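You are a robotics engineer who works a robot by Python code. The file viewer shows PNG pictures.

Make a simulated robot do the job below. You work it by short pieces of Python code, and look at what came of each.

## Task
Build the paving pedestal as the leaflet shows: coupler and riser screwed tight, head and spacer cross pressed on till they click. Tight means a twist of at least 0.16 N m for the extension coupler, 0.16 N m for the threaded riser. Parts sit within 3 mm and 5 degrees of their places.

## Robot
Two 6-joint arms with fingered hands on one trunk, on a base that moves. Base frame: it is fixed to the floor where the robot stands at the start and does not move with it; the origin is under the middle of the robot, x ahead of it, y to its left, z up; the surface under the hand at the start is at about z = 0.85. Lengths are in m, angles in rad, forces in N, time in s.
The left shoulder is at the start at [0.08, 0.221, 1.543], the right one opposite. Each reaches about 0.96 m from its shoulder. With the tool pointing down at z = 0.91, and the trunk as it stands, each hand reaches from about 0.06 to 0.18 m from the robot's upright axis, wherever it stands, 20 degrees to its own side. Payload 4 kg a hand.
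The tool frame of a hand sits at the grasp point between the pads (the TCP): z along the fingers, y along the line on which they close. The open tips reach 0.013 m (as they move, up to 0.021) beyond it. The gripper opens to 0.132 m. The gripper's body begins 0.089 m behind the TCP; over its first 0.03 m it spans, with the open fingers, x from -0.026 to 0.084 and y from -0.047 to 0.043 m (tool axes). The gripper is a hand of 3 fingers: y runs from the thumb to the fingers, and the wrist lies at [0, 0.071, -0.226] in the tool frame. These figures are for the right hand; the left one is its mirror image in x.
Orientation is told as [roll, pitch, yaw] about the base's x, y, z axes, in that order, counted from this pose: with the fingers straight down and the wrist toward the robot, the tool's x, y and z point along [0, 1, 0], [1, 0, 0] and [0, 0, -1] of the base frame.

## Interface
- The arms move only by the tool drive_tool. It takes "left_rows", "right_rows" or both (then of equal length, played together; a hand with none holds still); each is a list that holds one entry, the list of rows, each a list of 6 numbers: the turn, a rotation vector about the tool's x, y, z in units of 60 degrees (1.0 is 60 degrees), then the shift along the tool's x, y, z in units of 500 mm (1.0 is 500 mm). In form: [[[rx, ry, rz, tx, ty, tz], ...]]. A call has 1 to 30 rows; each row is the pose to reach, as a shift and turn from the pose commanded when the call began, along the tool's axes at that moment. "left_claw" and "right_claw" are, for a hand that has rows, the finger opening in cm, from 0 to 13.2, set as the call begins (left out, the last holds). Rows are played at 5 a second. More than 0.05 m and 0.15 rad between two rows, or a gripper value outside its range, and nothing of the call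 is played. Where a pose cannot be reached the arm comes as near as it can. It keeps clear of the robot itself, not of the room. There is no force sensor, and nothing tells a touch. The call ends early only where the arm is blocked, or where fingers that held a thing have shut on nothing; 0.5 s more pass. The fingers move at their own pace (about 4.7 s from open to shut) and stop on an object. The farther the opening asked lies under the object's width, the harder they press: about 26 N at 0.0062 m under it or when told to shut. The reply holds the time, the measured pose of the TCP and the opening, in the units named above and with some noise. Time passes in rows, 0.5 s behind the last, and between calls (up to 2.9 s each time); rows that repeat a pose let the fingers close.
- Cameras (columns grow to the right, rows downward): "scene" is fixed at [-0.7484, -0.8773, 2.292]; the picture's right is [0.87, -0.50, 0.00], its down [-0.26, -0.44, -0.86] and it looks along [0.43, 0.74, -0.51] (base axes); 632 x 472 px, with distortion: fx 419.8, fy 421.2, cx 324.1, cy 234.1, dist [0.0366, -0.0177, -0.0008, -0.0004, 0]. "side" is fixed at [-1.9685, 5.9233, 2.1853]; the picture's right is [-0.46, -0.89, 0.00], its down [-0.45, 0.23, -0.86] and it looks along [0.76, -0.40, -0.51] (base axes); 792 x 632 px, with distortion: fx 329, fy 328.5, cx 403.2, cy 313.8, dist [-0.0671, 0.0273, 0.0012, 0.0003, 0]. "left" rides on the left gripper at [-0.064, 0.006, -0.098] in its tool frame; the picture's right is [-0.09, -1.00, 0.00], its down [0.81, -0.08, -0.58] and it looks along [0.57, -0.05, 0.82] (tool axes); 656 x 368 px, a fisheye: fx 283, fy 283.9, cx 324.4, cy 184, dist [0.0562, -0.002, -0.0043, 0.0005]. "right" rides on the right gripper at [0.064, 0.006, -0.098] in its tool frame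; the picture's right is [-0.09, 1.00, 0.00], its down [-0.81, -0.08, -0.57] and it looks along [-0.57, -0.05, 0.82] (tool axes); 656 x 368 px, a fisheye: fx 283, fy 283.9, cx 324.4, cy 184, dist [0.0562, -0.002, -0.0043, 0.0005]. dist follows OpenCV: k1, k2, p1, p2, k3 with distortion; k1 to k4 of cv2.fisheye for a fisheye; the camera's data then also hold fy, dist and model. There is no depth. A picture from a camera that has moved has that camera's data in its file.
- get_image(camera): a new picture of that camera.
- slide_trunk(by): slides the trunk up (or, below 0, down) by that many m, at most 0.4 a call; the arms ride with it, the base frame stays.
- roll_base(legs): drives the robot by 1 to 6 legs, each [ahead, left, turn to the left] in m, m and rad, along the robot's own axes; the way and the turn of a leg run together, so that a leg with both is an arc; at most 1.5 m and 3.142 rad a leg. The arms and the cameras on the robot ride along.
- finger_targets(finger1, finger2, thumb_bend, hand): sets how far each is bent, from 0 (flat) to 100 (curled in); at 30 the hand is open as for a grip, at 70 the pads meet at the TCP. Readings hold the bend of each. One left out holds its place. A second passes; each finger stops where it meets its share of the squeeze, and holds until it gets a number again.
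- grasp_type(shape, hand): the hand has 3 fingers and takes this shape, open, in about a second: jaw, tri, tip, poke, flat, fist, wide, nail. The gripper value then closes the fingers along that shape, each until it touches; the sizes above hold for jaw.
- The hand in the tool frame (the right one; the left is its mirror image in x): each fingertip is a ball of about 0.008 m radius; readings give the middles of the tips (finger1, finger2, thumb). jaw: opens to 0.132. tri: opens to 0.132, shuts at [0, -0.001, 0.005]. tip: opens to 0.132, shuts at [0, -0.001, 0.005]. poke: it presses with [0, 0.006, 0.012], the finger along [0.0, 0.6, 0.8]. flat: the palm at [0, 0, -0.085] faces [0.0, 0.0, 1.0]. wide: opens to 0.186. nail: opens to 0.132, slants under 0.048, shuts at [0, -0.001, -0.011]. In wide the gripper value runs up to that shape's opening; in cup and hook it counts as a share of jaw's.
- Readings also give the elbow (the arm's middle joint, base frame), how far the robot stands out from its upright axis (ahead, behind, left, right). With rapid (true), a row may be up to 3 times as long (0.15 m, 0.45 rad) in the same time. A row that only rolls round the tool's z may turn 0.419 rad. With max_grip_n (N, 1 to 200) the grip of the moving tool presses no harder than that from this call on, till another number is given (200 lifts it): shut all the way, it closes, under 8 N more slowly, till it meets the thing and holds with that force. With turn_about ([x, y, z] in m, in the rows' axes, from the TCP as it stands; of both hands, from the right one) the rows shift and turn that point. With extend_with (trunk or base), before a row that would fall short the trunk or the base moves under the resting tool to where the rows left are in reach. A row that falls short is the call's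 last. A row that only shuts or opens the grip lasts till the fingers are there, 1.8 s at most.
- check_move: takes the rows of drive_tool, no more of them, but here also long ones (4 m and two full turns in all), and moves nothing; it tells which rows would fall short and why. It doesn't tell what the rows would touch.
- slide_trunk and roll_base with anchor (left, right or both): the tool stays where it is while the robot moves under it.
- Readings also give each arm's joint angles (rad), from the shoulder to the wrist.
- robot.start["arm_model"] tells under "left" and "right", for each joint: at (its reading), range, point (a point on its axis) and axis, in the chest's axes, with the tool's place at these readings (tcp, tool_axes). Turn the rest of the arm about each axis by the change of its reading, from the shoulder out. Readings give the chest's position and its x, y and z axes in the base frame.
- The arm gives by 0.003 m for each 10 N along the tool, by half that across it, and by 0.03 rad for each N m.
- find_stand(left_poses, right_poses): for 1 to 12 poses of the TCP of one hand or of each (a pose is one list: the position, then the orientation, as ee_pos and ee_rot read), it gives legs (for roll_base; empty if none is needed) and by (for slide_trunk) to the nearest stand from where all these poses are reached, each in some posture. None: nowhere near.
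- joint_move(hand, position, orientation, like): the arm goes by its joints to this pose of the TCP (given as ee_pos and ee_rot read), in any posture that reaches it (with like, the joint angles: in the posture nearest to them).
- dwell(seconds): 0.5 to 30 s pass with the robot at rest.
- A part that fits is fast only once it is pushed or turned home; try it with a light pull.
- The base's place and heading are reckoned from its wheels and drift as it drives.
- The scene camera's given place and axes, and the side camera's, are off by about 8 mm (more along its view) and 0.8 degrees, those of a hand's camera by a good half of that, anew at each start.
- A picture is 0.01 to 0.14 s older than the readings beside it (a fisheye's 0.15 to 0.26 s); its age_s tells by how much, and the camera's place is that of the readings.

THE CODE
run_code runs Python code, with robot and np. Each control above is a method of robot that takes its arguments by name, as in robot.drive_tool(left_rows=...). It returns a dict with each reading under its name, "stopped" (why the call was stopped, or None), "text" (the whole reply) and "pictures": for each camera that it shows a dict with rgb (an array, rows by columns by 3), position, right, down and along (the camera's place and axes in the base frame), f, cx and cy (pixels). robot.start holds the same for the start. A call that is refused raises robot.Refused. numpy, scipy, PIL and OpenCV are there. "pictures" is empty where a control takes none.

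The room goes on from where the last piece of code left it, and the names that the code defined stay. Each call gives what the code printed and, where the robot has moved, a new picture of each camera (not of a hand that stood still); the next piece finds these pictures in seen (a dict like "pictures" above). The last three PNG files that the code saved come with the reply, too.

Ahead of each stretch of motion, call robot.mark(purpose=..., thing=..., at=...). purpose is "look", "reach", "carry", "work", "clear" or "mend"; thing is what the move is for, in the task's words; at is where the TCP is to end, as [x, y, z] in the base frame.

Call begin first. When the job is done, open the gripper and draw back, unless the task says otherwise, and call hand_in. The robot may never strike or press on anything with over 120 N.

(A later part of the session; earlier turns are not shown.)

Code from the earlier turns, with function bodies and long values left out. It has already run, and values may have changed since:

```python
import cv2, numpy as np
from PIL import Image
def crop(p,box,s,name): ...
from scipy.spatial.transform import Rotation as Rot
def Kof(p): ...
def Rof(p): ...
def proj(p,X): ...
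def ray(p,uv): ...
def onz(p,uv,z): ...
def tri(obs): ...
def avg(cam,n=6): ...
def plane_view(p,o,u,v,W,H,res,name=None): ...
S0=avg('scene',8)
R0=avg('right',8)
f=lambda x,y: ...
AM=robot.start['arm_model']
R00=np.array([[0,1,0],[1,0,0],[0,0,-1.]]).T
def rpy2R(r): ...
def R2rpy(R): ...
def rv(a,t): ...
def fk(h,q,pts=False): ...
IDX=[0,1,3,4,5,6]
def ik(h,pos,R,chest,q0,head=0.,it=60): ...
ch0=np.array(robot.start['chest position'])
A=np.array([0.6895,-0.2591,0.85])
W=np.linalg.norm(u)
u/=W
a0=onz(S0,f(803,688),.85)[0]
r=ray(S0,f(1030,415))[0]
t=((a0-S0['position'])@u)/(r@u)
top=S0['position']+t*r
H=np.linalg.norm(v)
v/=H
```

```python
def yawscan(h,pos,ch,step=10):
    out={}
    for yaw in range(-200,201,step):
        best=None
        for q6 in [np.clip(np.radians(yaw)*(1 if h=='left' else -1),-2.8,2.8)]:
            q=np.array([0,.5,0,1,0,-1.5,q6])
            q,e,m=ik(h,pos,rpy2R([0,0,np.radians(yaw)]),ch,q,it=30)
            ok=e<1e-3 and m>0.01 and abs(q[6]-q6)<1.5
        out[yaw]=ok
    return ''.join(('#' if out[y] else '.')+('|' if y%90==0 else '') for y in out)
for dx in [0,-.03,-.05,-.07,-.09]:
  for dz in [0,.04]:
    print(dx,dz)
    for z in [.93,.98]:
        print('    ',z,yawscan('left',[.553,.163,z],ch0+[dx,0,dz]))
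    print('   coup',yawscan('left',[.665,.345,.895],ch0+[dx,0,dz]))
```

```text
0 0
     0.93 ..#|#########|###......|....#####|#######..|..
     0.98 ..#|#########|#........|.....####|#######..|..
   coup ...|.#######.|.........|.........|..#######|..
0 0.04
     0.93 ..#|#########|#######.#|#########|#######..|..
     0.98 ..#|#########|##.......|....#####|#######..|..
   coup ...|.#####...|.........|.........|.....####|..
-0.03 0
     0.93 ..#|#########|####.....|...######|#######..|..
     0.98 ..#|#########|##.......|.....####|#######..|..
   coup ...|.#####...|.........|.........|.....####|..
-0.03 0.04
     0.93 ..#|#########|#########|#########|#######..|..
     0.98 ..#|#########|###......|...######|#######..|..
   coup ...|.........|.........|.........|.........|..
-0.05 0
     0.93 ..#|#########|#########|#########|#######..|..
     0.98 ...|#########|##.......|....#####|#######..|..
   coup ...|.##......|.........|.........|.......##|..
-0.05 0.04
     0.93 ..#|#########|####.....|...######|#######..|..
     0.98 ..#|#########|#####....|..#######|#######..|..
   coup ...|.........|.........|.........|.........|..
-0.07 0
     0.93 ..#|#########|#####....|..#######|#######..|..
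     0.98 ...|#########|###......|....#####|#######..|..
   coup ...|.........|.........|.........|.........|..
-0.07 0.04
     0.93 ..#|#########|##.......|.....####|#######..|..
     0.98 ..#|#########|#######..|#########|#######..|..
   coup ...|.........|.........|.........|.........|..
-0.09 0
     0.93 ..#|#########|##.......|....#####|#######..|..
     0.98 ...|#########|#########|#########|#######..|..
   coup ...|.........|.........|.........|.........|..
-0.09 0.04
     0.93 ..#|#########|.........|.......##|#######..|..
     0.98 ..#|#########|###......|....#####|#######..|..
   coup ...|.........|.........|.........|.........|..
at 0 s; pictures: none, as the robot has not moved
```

```python
from scipy.spatial.transform import Slerp
from scipy.ndimage import gaussian_filter1d
D=np.radians
def Ry(yaw,roll=0,pitch=0): return rpy2R([D(roll),D(pitch),D(yaw)])
CMD={h:[np.array(robot.start[h+'_ee_pos']),rpy2R(robot.start[h+'_ee_rot'])] for h in ['left','right']}
LAST=robot.start
def path(h,wps,vmax=0.04,wmax=0.12,smooth=0.0,n=None):
    Ps=[CMD[h][0]]+[np.array(w[0],float) for w in wps];Rs=[CMD[h][1]]+[w[1] for w in wps]
    seg=[max(np.linalg.norm(Ps[i+1]-Ps[i])/vmax,Rot.from_matrix(Rs[i+1]@Rs[i].T).magnitude()/wmax,1e-3) for i in range(len(wps))]
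    s=np.r_[0,np.cumsum(seg)];L=s[-1]
    if n is None: n=int(np.ceil(L*1.25))+1
    g=np.linspace(0,L,401);Pg=np.stack([np.interp(g,s,[p[k] for p in Ps]) for k in range(3)],1)
    if smooth>0:
        sg=smooth/L*400;ext=np.r_[2*Pg[0]-Pg[:0:-1],Pg,2*Pg[-1]-Pg[-2::-1]];Pg=gaussian_filter1d(ext,sg,axis=0)[400:801]
    tt=np.linspace(0,1,1001);vel=np.minimum(1,np.minimum(tt,1-tt)/0.2);c=np.r_[0,np.cumsum((vel[1:]+vel[:-1])/2)];c/=c[-1]
    us=np.clip(np.interp(np.arange(1,n+1)/n,tt,c)*L,0,L)
    sl=Slerp(s,Rot.from_matrix(np.array(Rs)))
    return [(np.array([np.interp(u,g,Pg[:,k]) for k in range(3)]),sl(u).as_matrix()) for u in us]
def rows(h,poses):
    p0,R0_=CMD[h]
    return [[[float(v) for v in np.r_[Rot.from_matrix(R0_.T@R).as_rotvec()/D(60),R0_.T@(p-p0)/0.5]] for p,R in poses]]
def chk(h,poses):
    r=robot.check_move(**{h+'_rows':rows(h,poses)});print(len(poses),'rows:',r['text']);return r
def rep(h,r):
    p=np.array(r[h+'_ee_pos']);R=rpy2R(r[h+'_ee_rot'])
    print('t',r['t'],'stopped',r['stopped'],'| pos',p,'rot',np.degrees(r[h+'_ee_rot']).round(2),'open',r[h+'_opening'],'bend',r[h+'_bend'])
    print('   meas-cmd mm',((p-CMD[h][0])*1000).round(1),'deg',np.degrees(Rot.from_matrix(R@CMD[h][1].T).as_rotvec()).round(2),'q',r[h+'_joint angles'],'chest',r['chest position'])
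    print('   tips',r[h+'_fingertips'])
def go(h,poses,claw=None,quiet=False,**kw):
    global LAST
    a={h+'_rows':rows(h,poses)}
    if claw is not None:a[h+'_claw']=claw
    r=robot.drive_tool(**a,**kw);LAST=r
    CMD[h]=[poses[-1][0].copy(),poses[-1][1].copy()]
    if not quiet or r['stopped']: rep(h,r)
    if r['stopped']: print(r['text'])
    return r
def mychk(h,poses):
    q=np.array(LAST[h+'_joint angles']);ch=np.array(LAST['chest position']);o=[]
    for p,R in poses:
        q,e,m=ik(h,p,R,ch,q,head=LAST['robot x, y, heading'][2]);o.append((round(e,3),round(m,2)))
    print([(float(a),float(b)) for a,b in o],q)
ps=path('left',[([.50,.50,1.08],Ry(-95))])
mychk('left',ps);chk('left',ps)
```

```text
[(0.0, 0.02), (0.0, 0.0), (0.005, 0.0), (0.005, 0.0), (0.001, 0.0), (0.0, 0.02), (0.0, 0.04), (0.0, 0.07), (0.0, 0.1), (0.0, 0.14), (0.0, 0.17), (0.0, 0.21), (0.0, 0.25), (0.0, 0.29), (0.0, 0.33), (0.0, 0.36), (0.0, 0.39), (0.0, 0.41), (0.0, 0.41)] [ 0.4638  0.2734  0.      1.7364 -0.5782 -1.5937 -2.2649]
19 rows: left hand would fall short: row 3, 4, 5 (row 3: joint 5 at its end (1 is at the shoulder); short by 0.017 m and 0.07 rad; another posture of the arm reaches the last pose; with extend_with the robot looks for a place from which the rows are in reach)
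left fingertips at the last pose, as now bent (base frame): [[0.481, 0.426, 1.074], [0.505, 0.424, 1.074], [0.505, 0.573, 1.076]]
at 0 s; pictures: scene, side
```

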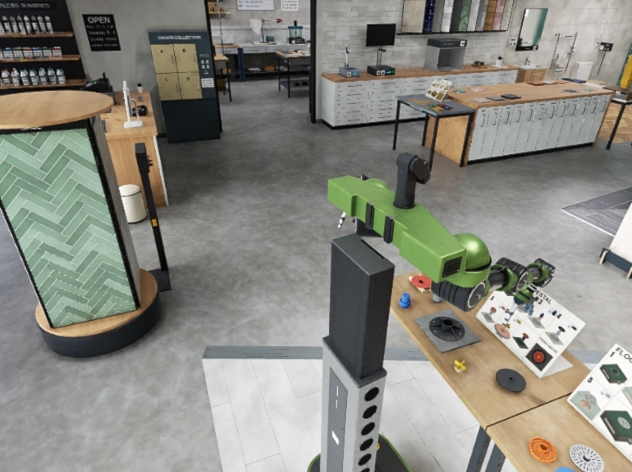

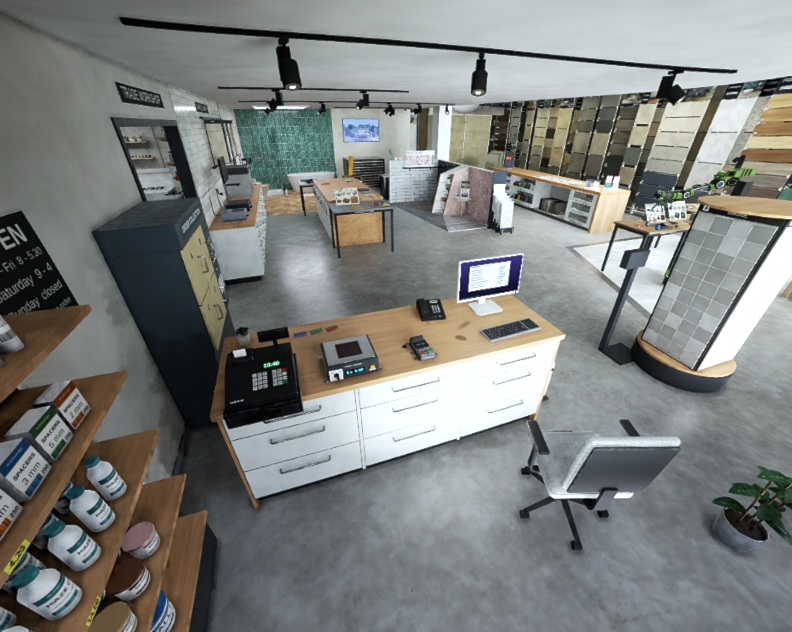

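```python
ps=path('left',[([.44,.74,1.13],Ry(-50)),([.54,.50,1.06],Ry(-115))],smooth=2)
mychk('left',ps);r=chk('left',ps)
if 'fall short' not in r['text']:
    robot.mark(purpose='reach',thing='extension coupler',at=[.665,.345,.895])
    r=go('left',ps);print(r['text'])
    L1=avg('left',6);crop(L1,(0,0,656,368),2.4,'a.png')
```

```text
[(0.0, 0.03), (0.0, 0.03), (0.0, 0.04), (0.0, 0.06), (0.0, 0.09), (0.0, 0.12), (0.0, 0.17), (0.0, 0.21), (0.0, 0.25), (0.0, 0.29), (0.0, 0.32), (0.0, 0.36), (0.0, 0.39), (0.0, 0.42), (0.0, 0.45), (0.0, 0.49), (0.0, 0.53), (0.0, 0.56), (0.0, 0.55), (0.0, 0.52), (0.0, 0.5), (0.0, 0.49)] [ 0.4603  0.3023  0.      1.6342 -0.4193 -1.377  -2.5091]
22 rows: every row is in reach
left fingertips at the last pose, as now bent (base frame): [[0.497, 0.437, 1.054], [0.519, 0.427, 1.054], [0.571, 0.567, 1.056]]
t 5.5 stopped None | pos [0.5391 0.498  1.0587] rot [  -0.11    0.11 -115.05] open 0.1319 bend [30.0, 30.0, 30.0]
   meas-cmd mm [-0.9 -2.  -1.3] deg [ 0.15  0.06 -0.05] q [0.464, 0.286, 0.0, 1.656, -0.419, -1.374, -2.512] chest [0.0044, 0.0027, 1.5467]
   tips [[-0.0118, 0.0741, 0.0049], [0.0121, 0.0749, 0.005], [-0.0005, -0.075, 0.004]]
t: 5.5
left_ee_pos: [0.5391, 0.498, 1.0587]
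left_ee_rot: [-0.002, 0.002, -2.008]
left_opening: 0.1319
left_shape: jaw
left_bend: [30.0, 30.0, 30.0]
left_fingertips: [[-0.0118, 0.0741, 0.0049], [0.0121, 0.0749, 0.005], [-0.0005, -0.075, 0.004]]
left_joint angles: [0.464, 0.286, 0.0, 1.656, -0.419, -1.374, -2.512]
left_elbow: [0.206, 0.284, 1.1949]
right_ee_pos: [0.6781, -0.081, 1.0735]
right_ee_rot: [-0.001, 0.003, 0.0]
right_opening: 0.1318
right_shape: jaw
right_bend: [30.0, 30.0, 30.0]
right_fingertips: [[0.0119, 0.0736, 0.0048], [-0.0118, 0.0745, 0.005], [-0.0002, -0.0753, 0.004]]
right_joint angles: [-0.206, 1.126, 0.0, 0.204, 0.145, -2.012, 0.222]
right_elbow: [0.4237, -0.1509, 1.4158]
left joints allow a turn about the tool's z of: [0.349, -1.222]
trunk travel left (down, up): [-0.795, 0.045]
robot x, y, heading: [0.0004, 0.0019, 0.003]
stands out: [0.808, 0.29, 0.582, 0.304]
chest position: [0.0044, 0.0027, 1.5467]
chest axes: [[1.0, 0.0, -0.0034], [0.0, 1.0, -0.001], [0.0034, 0.001, 1.0]]
at 6 s; pictures: scene, left, side, a.png
```

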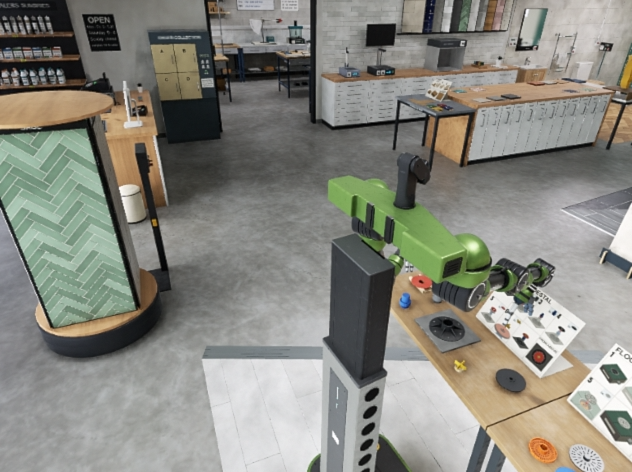

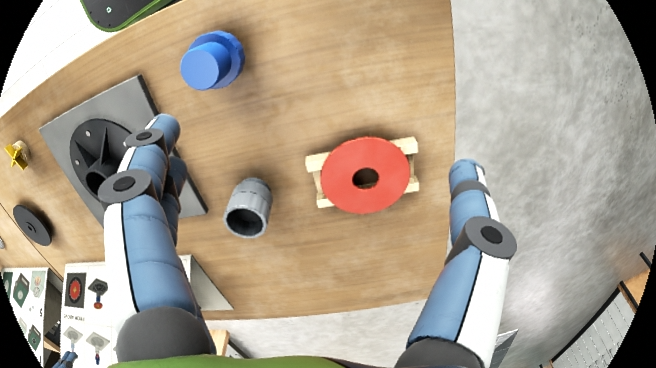

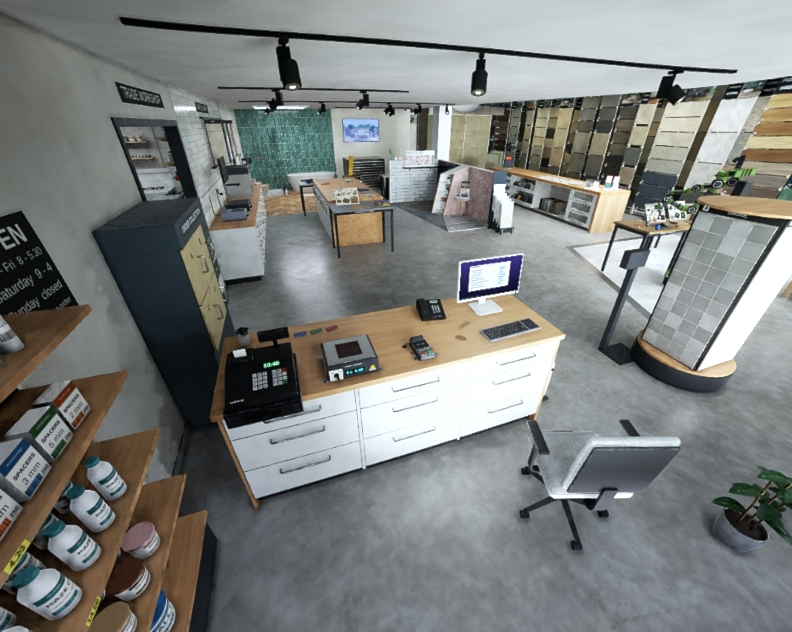

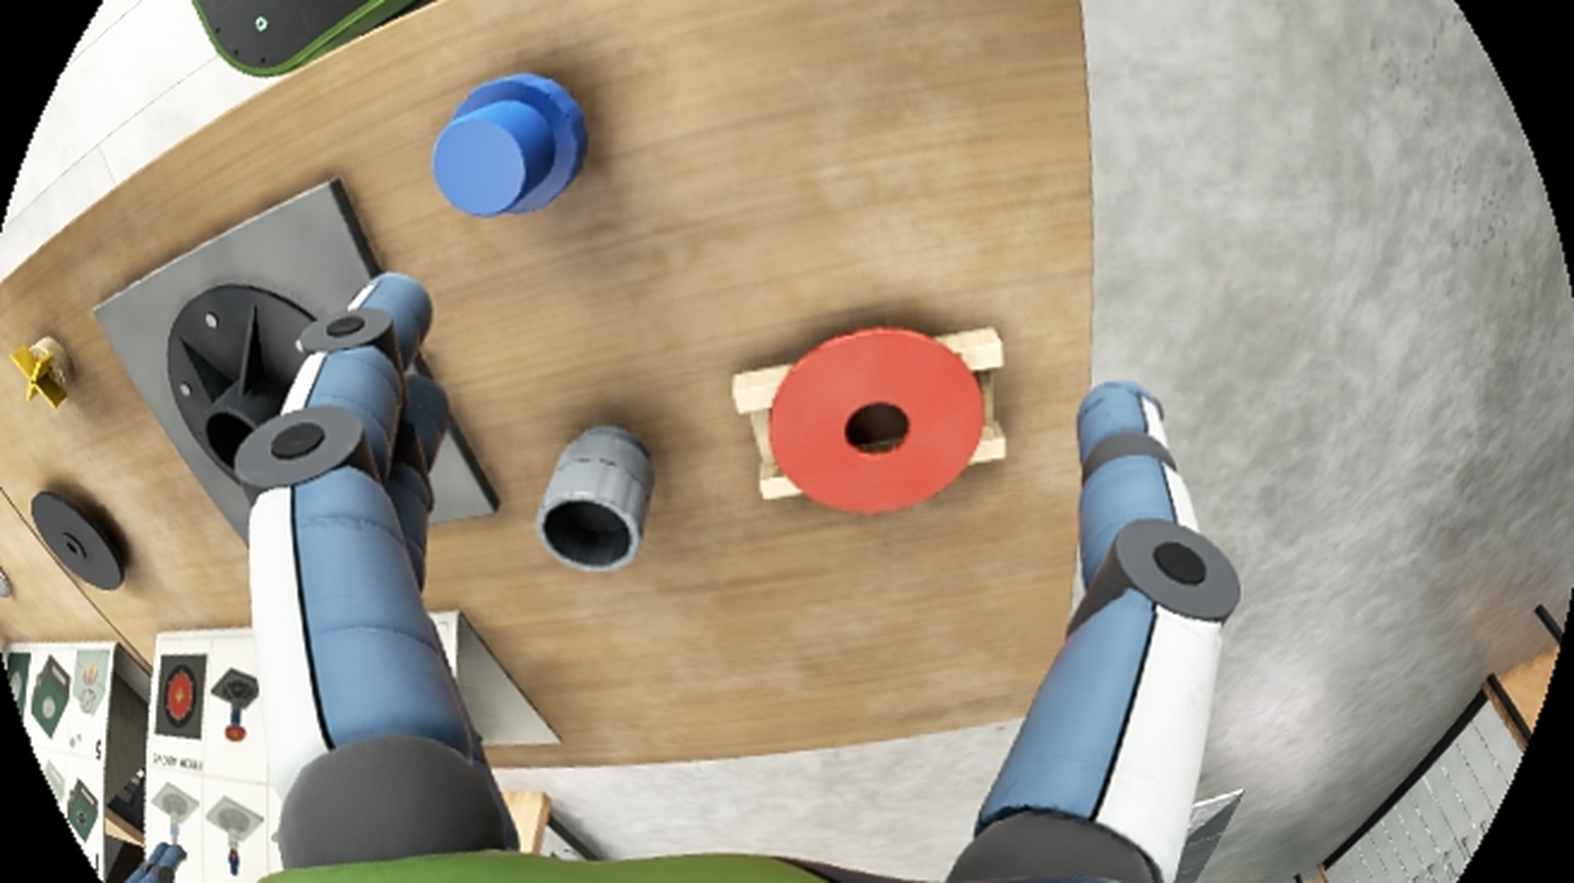

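```python
def vcam(p,target,fov=0.12,N=900,up=(0,0,1)):
    # virtual pinhole view centred on target, fov = width in m at the target
    a=np.array(target,float)-p['position'];d=np.linalg.norm(a);a/=d
    r=np.cross(a,up);r/=np.linalg.norm(r);dn=np.cross(a,r);F=N*d/fov
    jj,ii=np.meshgrid(np.arange(N),np.arange(N))
    X=p['position']+a+(jj.reshape(-1,1)-N/2)/F*r+(ii.reshape(-1,1)-N/2)/F*dn
    uv=proj(p,X).reshape(N,N,2).astype(np.float32)
    im=cv2.remap(p['rgb'],uv[...,0],uv[...,1],cv2.INTER_CUBIC)
    return dict(position=p['position'],right=r,down=dn,along=a,f=F,fy=F,cx=N/2,cy=N/2,dist=np.zeros(5),model='radial',rgb=im)
def circ(c,r,n=90,R=None):
    t=np.linspace(0,2*np.pi,n,endpoint=False);X=np.c_[r*np.cos(t),r*np.sin(t),0*t]
    if R is not None:X=X@R.T
    return np.array(c)+X
def show(p,name,curves=(),gamma=1,col=(0,255,0)):
    im=(255*(p['rgb']/255.)**gamma).astype(np.uint8).copy()
    for c in curves:
        for u in proj(p,c): cv2.circle(im,(int(round(u[0])),int(round(u[1]))),1,col,-1)
    if name: Image.fromarray(im).save(name)
    return im
print(np.std([x['pictures']['left']['position'] for x in L1['reads']],0),np.std([x['pictures']['left']['along'] for x in L1['reads']],0))
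g=lambda x,y:(x/2.4-.3,y/2.4-.3)
print(onz(L1,g(607,460),.85),onz(L1,g(590,532),.92),onz(L1,g(478,167),.92),onz(L1,g(877,428),.875))
V1=vcam(L1,onz(L1,g(598,498),.885)[0]);show(V1,'a.png')
V2=vcam(L1,onz(L1,g(508,148),.885)[0]);show(V2,'b.png')
V3=vcam(L1,onz(L1,g(877,428),.875)[0],.17);show(V3,'c.png');
```

```text
[0. 0. 0.] [0. 0. 0.]
[[0.6599 0.3518 0.85  ]] [[0.6541 0.3613 0.92  ]] [[0.4849 0.4044 0.92  ]] [[0.674 0.504 0.875]]
at 6 s; pictures: a.png, b.png, c.png
```

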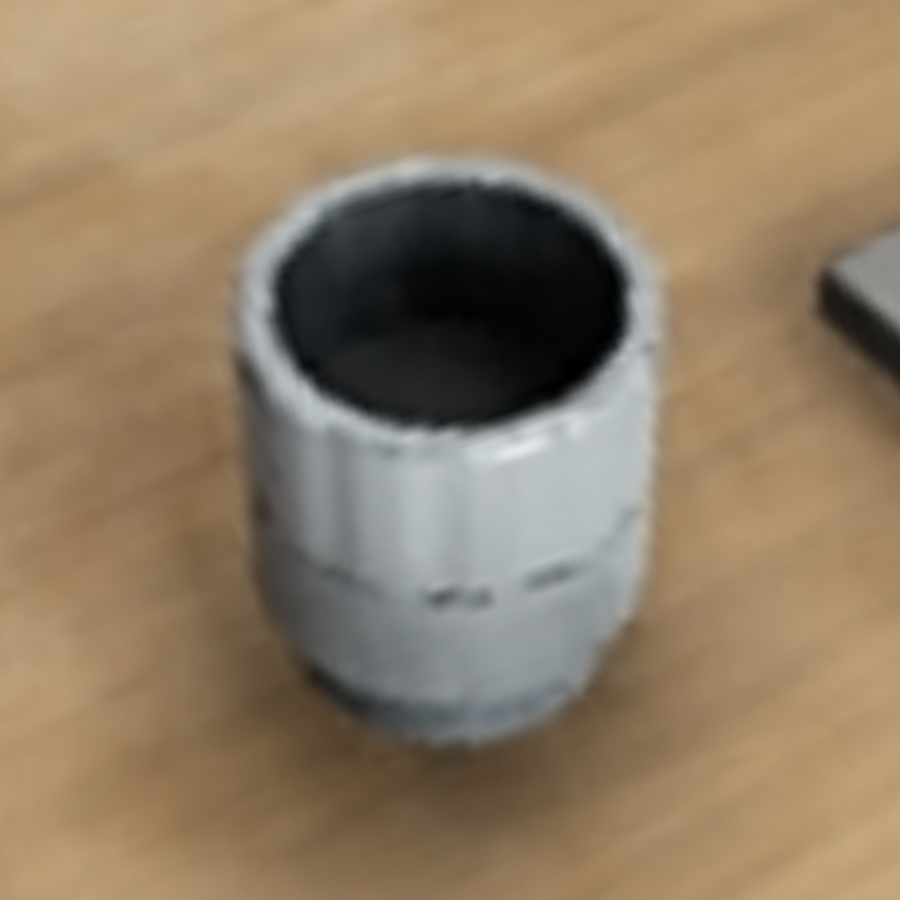

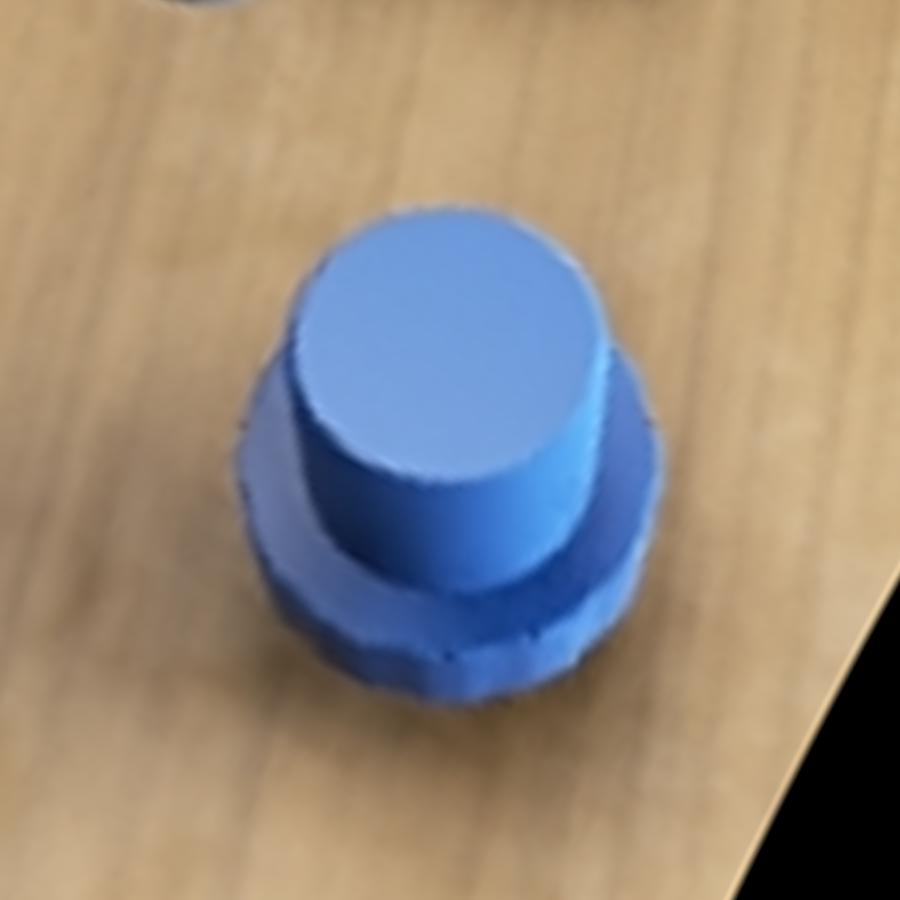

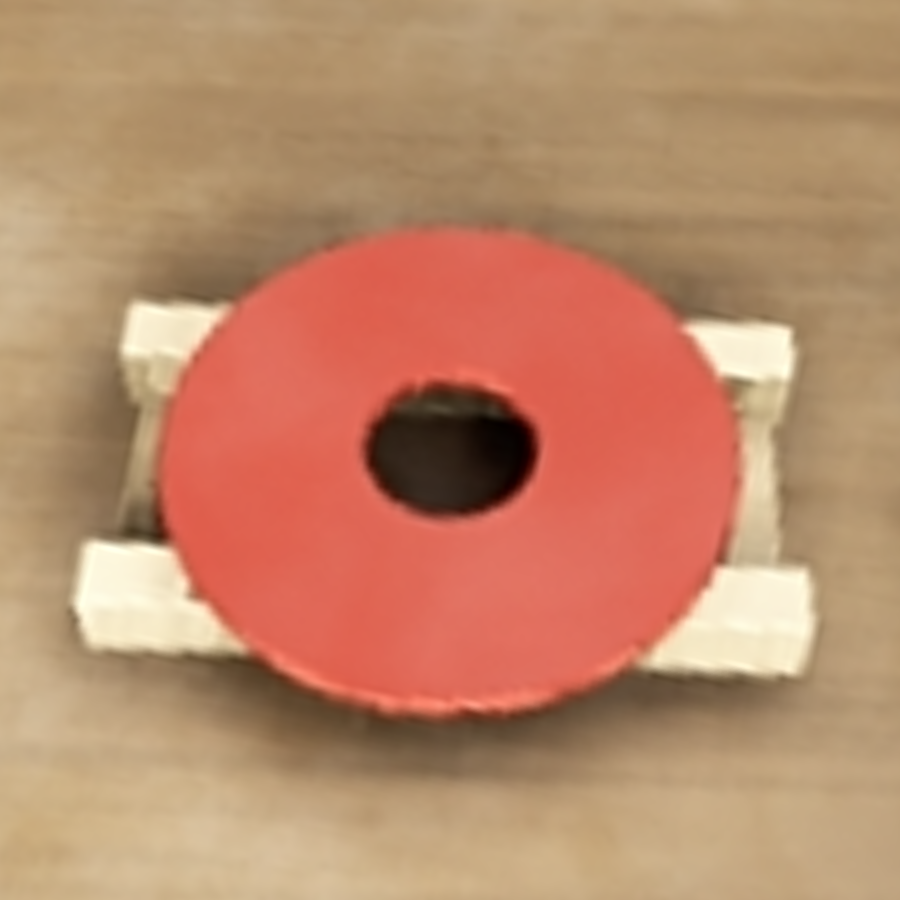

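```python
def pic(cam):
    p=dict(robot.get_image(camera=cam)['pictures'][cam])
    if cam in('left','right'):
        p['tp']=np.array(LAST[cam+'_ee_pos']);p['tR']=rpy2R(LAST[cam+'_ee_rot']);p['tips']=np.array(LAST[cam+'_fingertips']);p['cmd']=[CMD[cam][0].copy(),CMD[cam][1].copy()]
    return p
L1=pic('left')
ps=path('left',[([.64,.38,1.01],Ry(-120)),([.657,.358,.96],Ry(-120))],smooth=1,vmax=.03)
r=chk('left',ps+[(np.array([.657,.358,.93]),Ry(-120)),(np.array([.657,.358,.895]),Ry(-120))])
if 'fall short' not in r['text']:
    r=go('left',ps,claw=8.5)
    L2=pic('left');crop(L2,(0,0,656,368),2.4,'a.png')
    print(L2['tR'].T@(L2['position']-L2['tp']),L2['tR'].T@Rof(L2));print(L1['tR'].T@(L1['position']-L1['tp']),L1['tR'].T@Rof(L1))
```

```text
13 rows: every row is in reach
left fingertips at the last pose, as now bent (base frame): [[0.609, 0.299, 0.889], [0.63, 0.287, 0.889], [0.694, 0.422, 0.89]]
t 8.1 stopped None | pos [0.6548 0.3582 0.958 ] rot [  -0.29    0.   -119.75] open 0.0851 bend [44.0, 44.0, 44.0]
   meas-cmd mm [-2.2  0.2 -2. ] deg [0.14 0.25 0.25] q [0.136, 0.457, 0.0, 1.105, -0.595, -1.161, -2.098] chest [0.0062, 0.0014, 1.5469]
   tips [[-0.0125, 0.0498, 0.0044], [0.0117, 0.0499, 0.0051], [-0.0005, -0.051, 0.0043]]
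[-0.0628  0.0066 -0.1003] [[-0.0926  0.8138  0.5738]
 [-0.9957 -0.0743 -0.0553]
 [-0.0023 -0.5764  0.8171]]
[-0.0648  0.004  -0.0984] [[-0.0901  0.8139  0.5739]
 [-0.9959 -0.0735 -0.0522]
 [-0.0003 -0.5763  0.8172]]
at 8 s; pictures: scene, left, side, a.png
```

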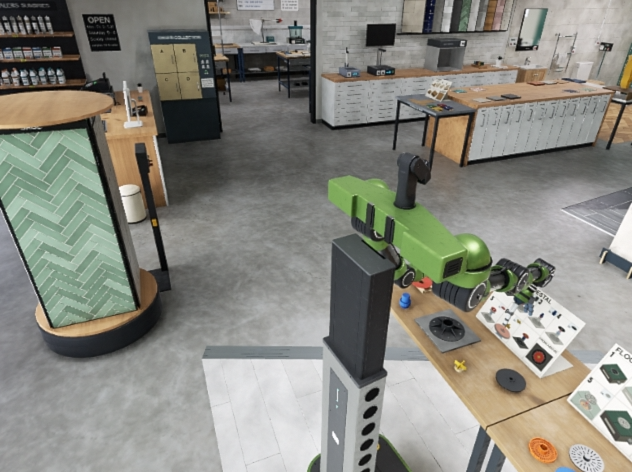

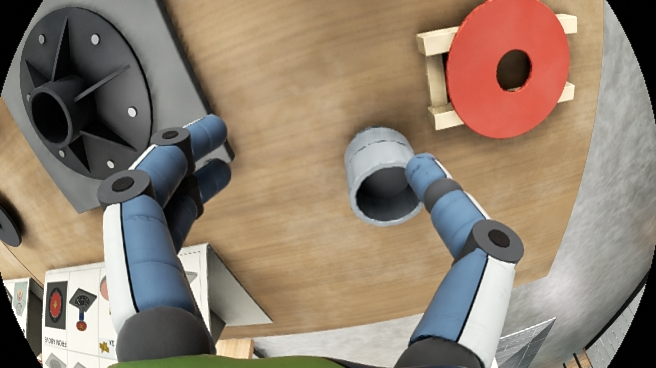

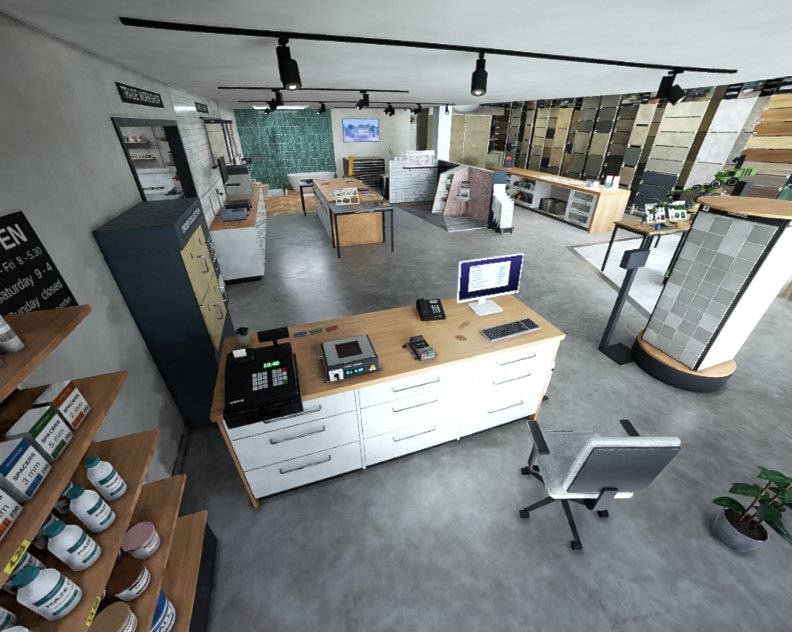

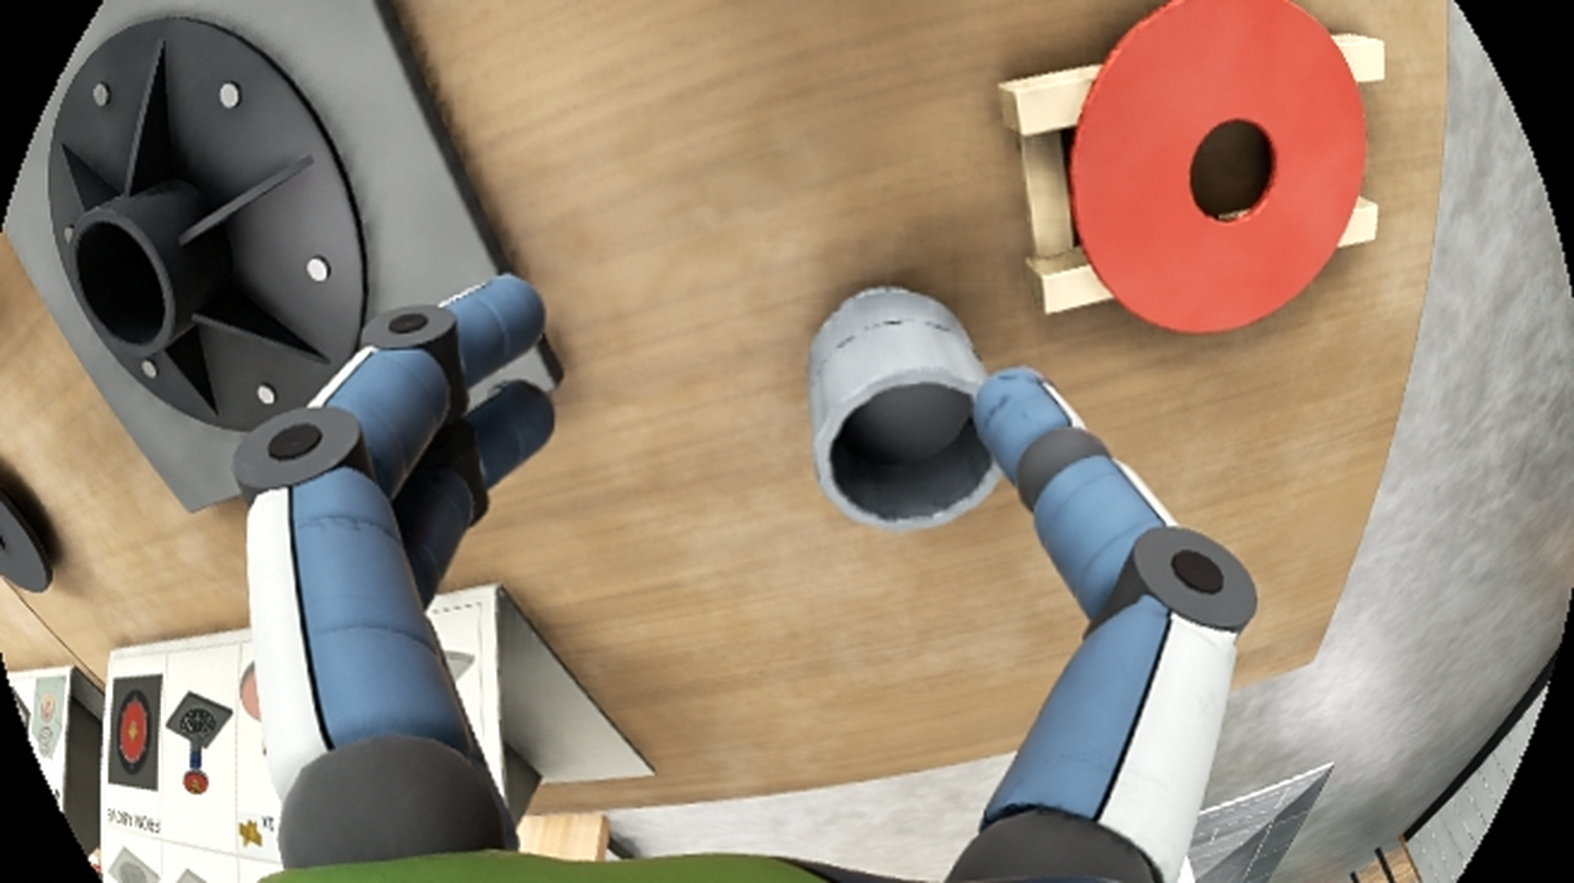

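```python
for n,a,b in [('coupler top',(590,532),(907,450)),('shim hole',(877,428),(1231,172)),('slab corner',(497,511),(556,391)),('leaflet rear',(560,743),(655,774)),('rail1',(733,376),(999,85)),('rail2',(763,499),(1046,313)),('rail3',(1003,363),(1384,77)),('rail4',(1005,456),(1377,237)),('lf front',(460,612),(498,585))]:
    print(n,tri([(L1,g(*a)),(L2,g(*b))]))
print(proj(L2,L2['tp']+L2['tips']@L2['tR'].T)*2.4)
print(proj(L2,[[.657,.358,.915],[.657,.358,.85]])*2.4)
print(L1['position'],L1['along'],L2['position'],L2['along'])
V1=vcam(L2,onz(L2,g(900,410),.885)[0]);show(V1,'a.png')
V2=vcam(L2,onz(L2,g(160,260),.885)[0],.2);show(V2,'b.png',gamma=.6);
```

```text
coupler top (array([0.6527, 0.3761, 0.9535]), [array([ 4.6, 17.3]), array([-15. , -42.7])])
shim hole (array([0.687 , 0.5033, 0.8586]), [array([0.6, 0.9]), array([-1.1, -1.4])])
slab corner (array([0.6831, 0.2471, 0.83  ]), [array([-0.2, -0.1]), array([0.4, 0.1])])
leaflet rear (array([0.9206, 0.1532, 0.856 ]), [array([-0.2,  0.5]), array([ 0.3, -0.8])])
rail1 (array([0.6405, 0.4385, 0.8404]), [array([0.7, 0.7]), array([-1.3, -1.1])])
rail2 (array([0.7132, 0.4284, 0.8571]), [array([0.6, 0.9]), array([-1.1, -1.5])])
rail3 (array([0.6715, 0.5764, 0.8573]), [array([0.7, 1. ]), array([-1.1, -1.5])])
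rail4 (array([0.7304, 0.5675, 0.859 ]), [array([0.5, 1.1]), array([-1. , -1.6])])
lf front (array([0.7755, 0.1341, 0.8148]), [array([-0.4,  0. ]), array([ 0.6, -0.1])])
[[ 504.2804  311.8846]
 [ 519.6848  424.5096]
 [1046.5226  413.9773]]
[[783.4707 314.8453]
 [781.5737 230.3994]]
[0.4788 0.5215 1.1572] [ 0.5413 -0.1936 -0.8183] [0.5974 0.3834 1.0586] [ 0.522  -0.2347 -0.82  ]
at 8 s; pictures: a.png, b.png
```

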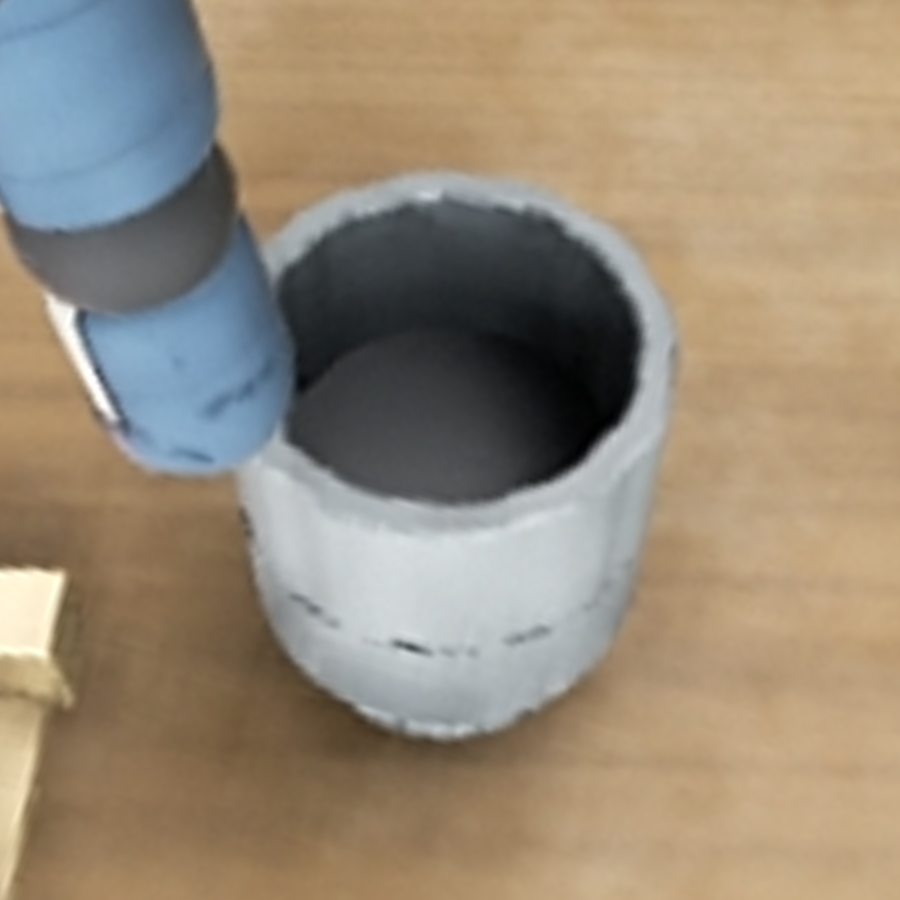

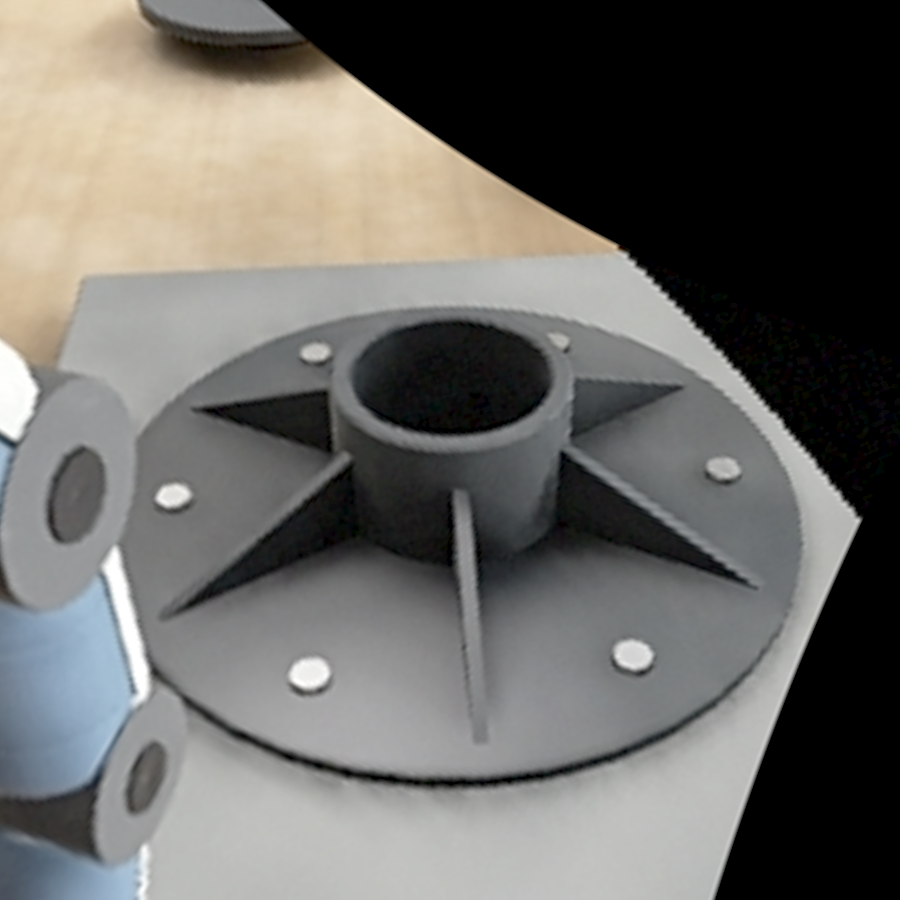

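```python
def zoom(p,box,s,name=None,pts=(),gamma=1,grid=10):
    x0,y0,x1,y1=box
    im=(255*(p['rgb']/255.)**gamma).astype(np.uint8)
    M=np.array([[s,0,-x0*s],[0,s,-y0*s]],float)
    im=cv2.warpAffine(im,M,(int((x1-x0)*s),int((y1-y0)*s)),flags=cv2.INTER_CUBIC)
    for u in pts: cv2.circle(im,(int(round((u[0]-x0)*s)),int(round((u[1]-y0)*s))),1,(0,255,0),-1)
    if name: Image.fromarray(im).save(name)
    return im
def ballrim(p,c,r=.008):
    a=c-p['position'];a/=np.linalg.norm(a);e1=np.cross(a,[0,0,1]);e1/=np.linalg.norm(e1);e2=np.cross(a,e1)
    return circ(c,r,60,np.stack([e1,e2,a],1))
pts=np.concatenate([proj(L2,ballrim(L2,L2['tp']+L2['tR']@t)) for t in L2['tips']])
zoom(L2,(150,90,480,240),4.5,'a.png',pts)
# top views on table plane
a=plane_view(L1,[.95,.68,.84],[0,-1,0],[-1,0,0],.7,.6,.0007);b=plane_view(L2,[.95,.68,.84],[0,-1,0],[-1,0,0],.7,.6,.0007)
Image.fromarray(np.hstack([a,b])).save('b.png')
S2=pic('scene');Image.fromarray(np.hstack([zoom(S0,(385,255,495,385),7),zoom(S2,(385,255,495,385),7)])).save('c.png')
```

```text
at 8 s; pictures: a.png, b.png, c.png
```

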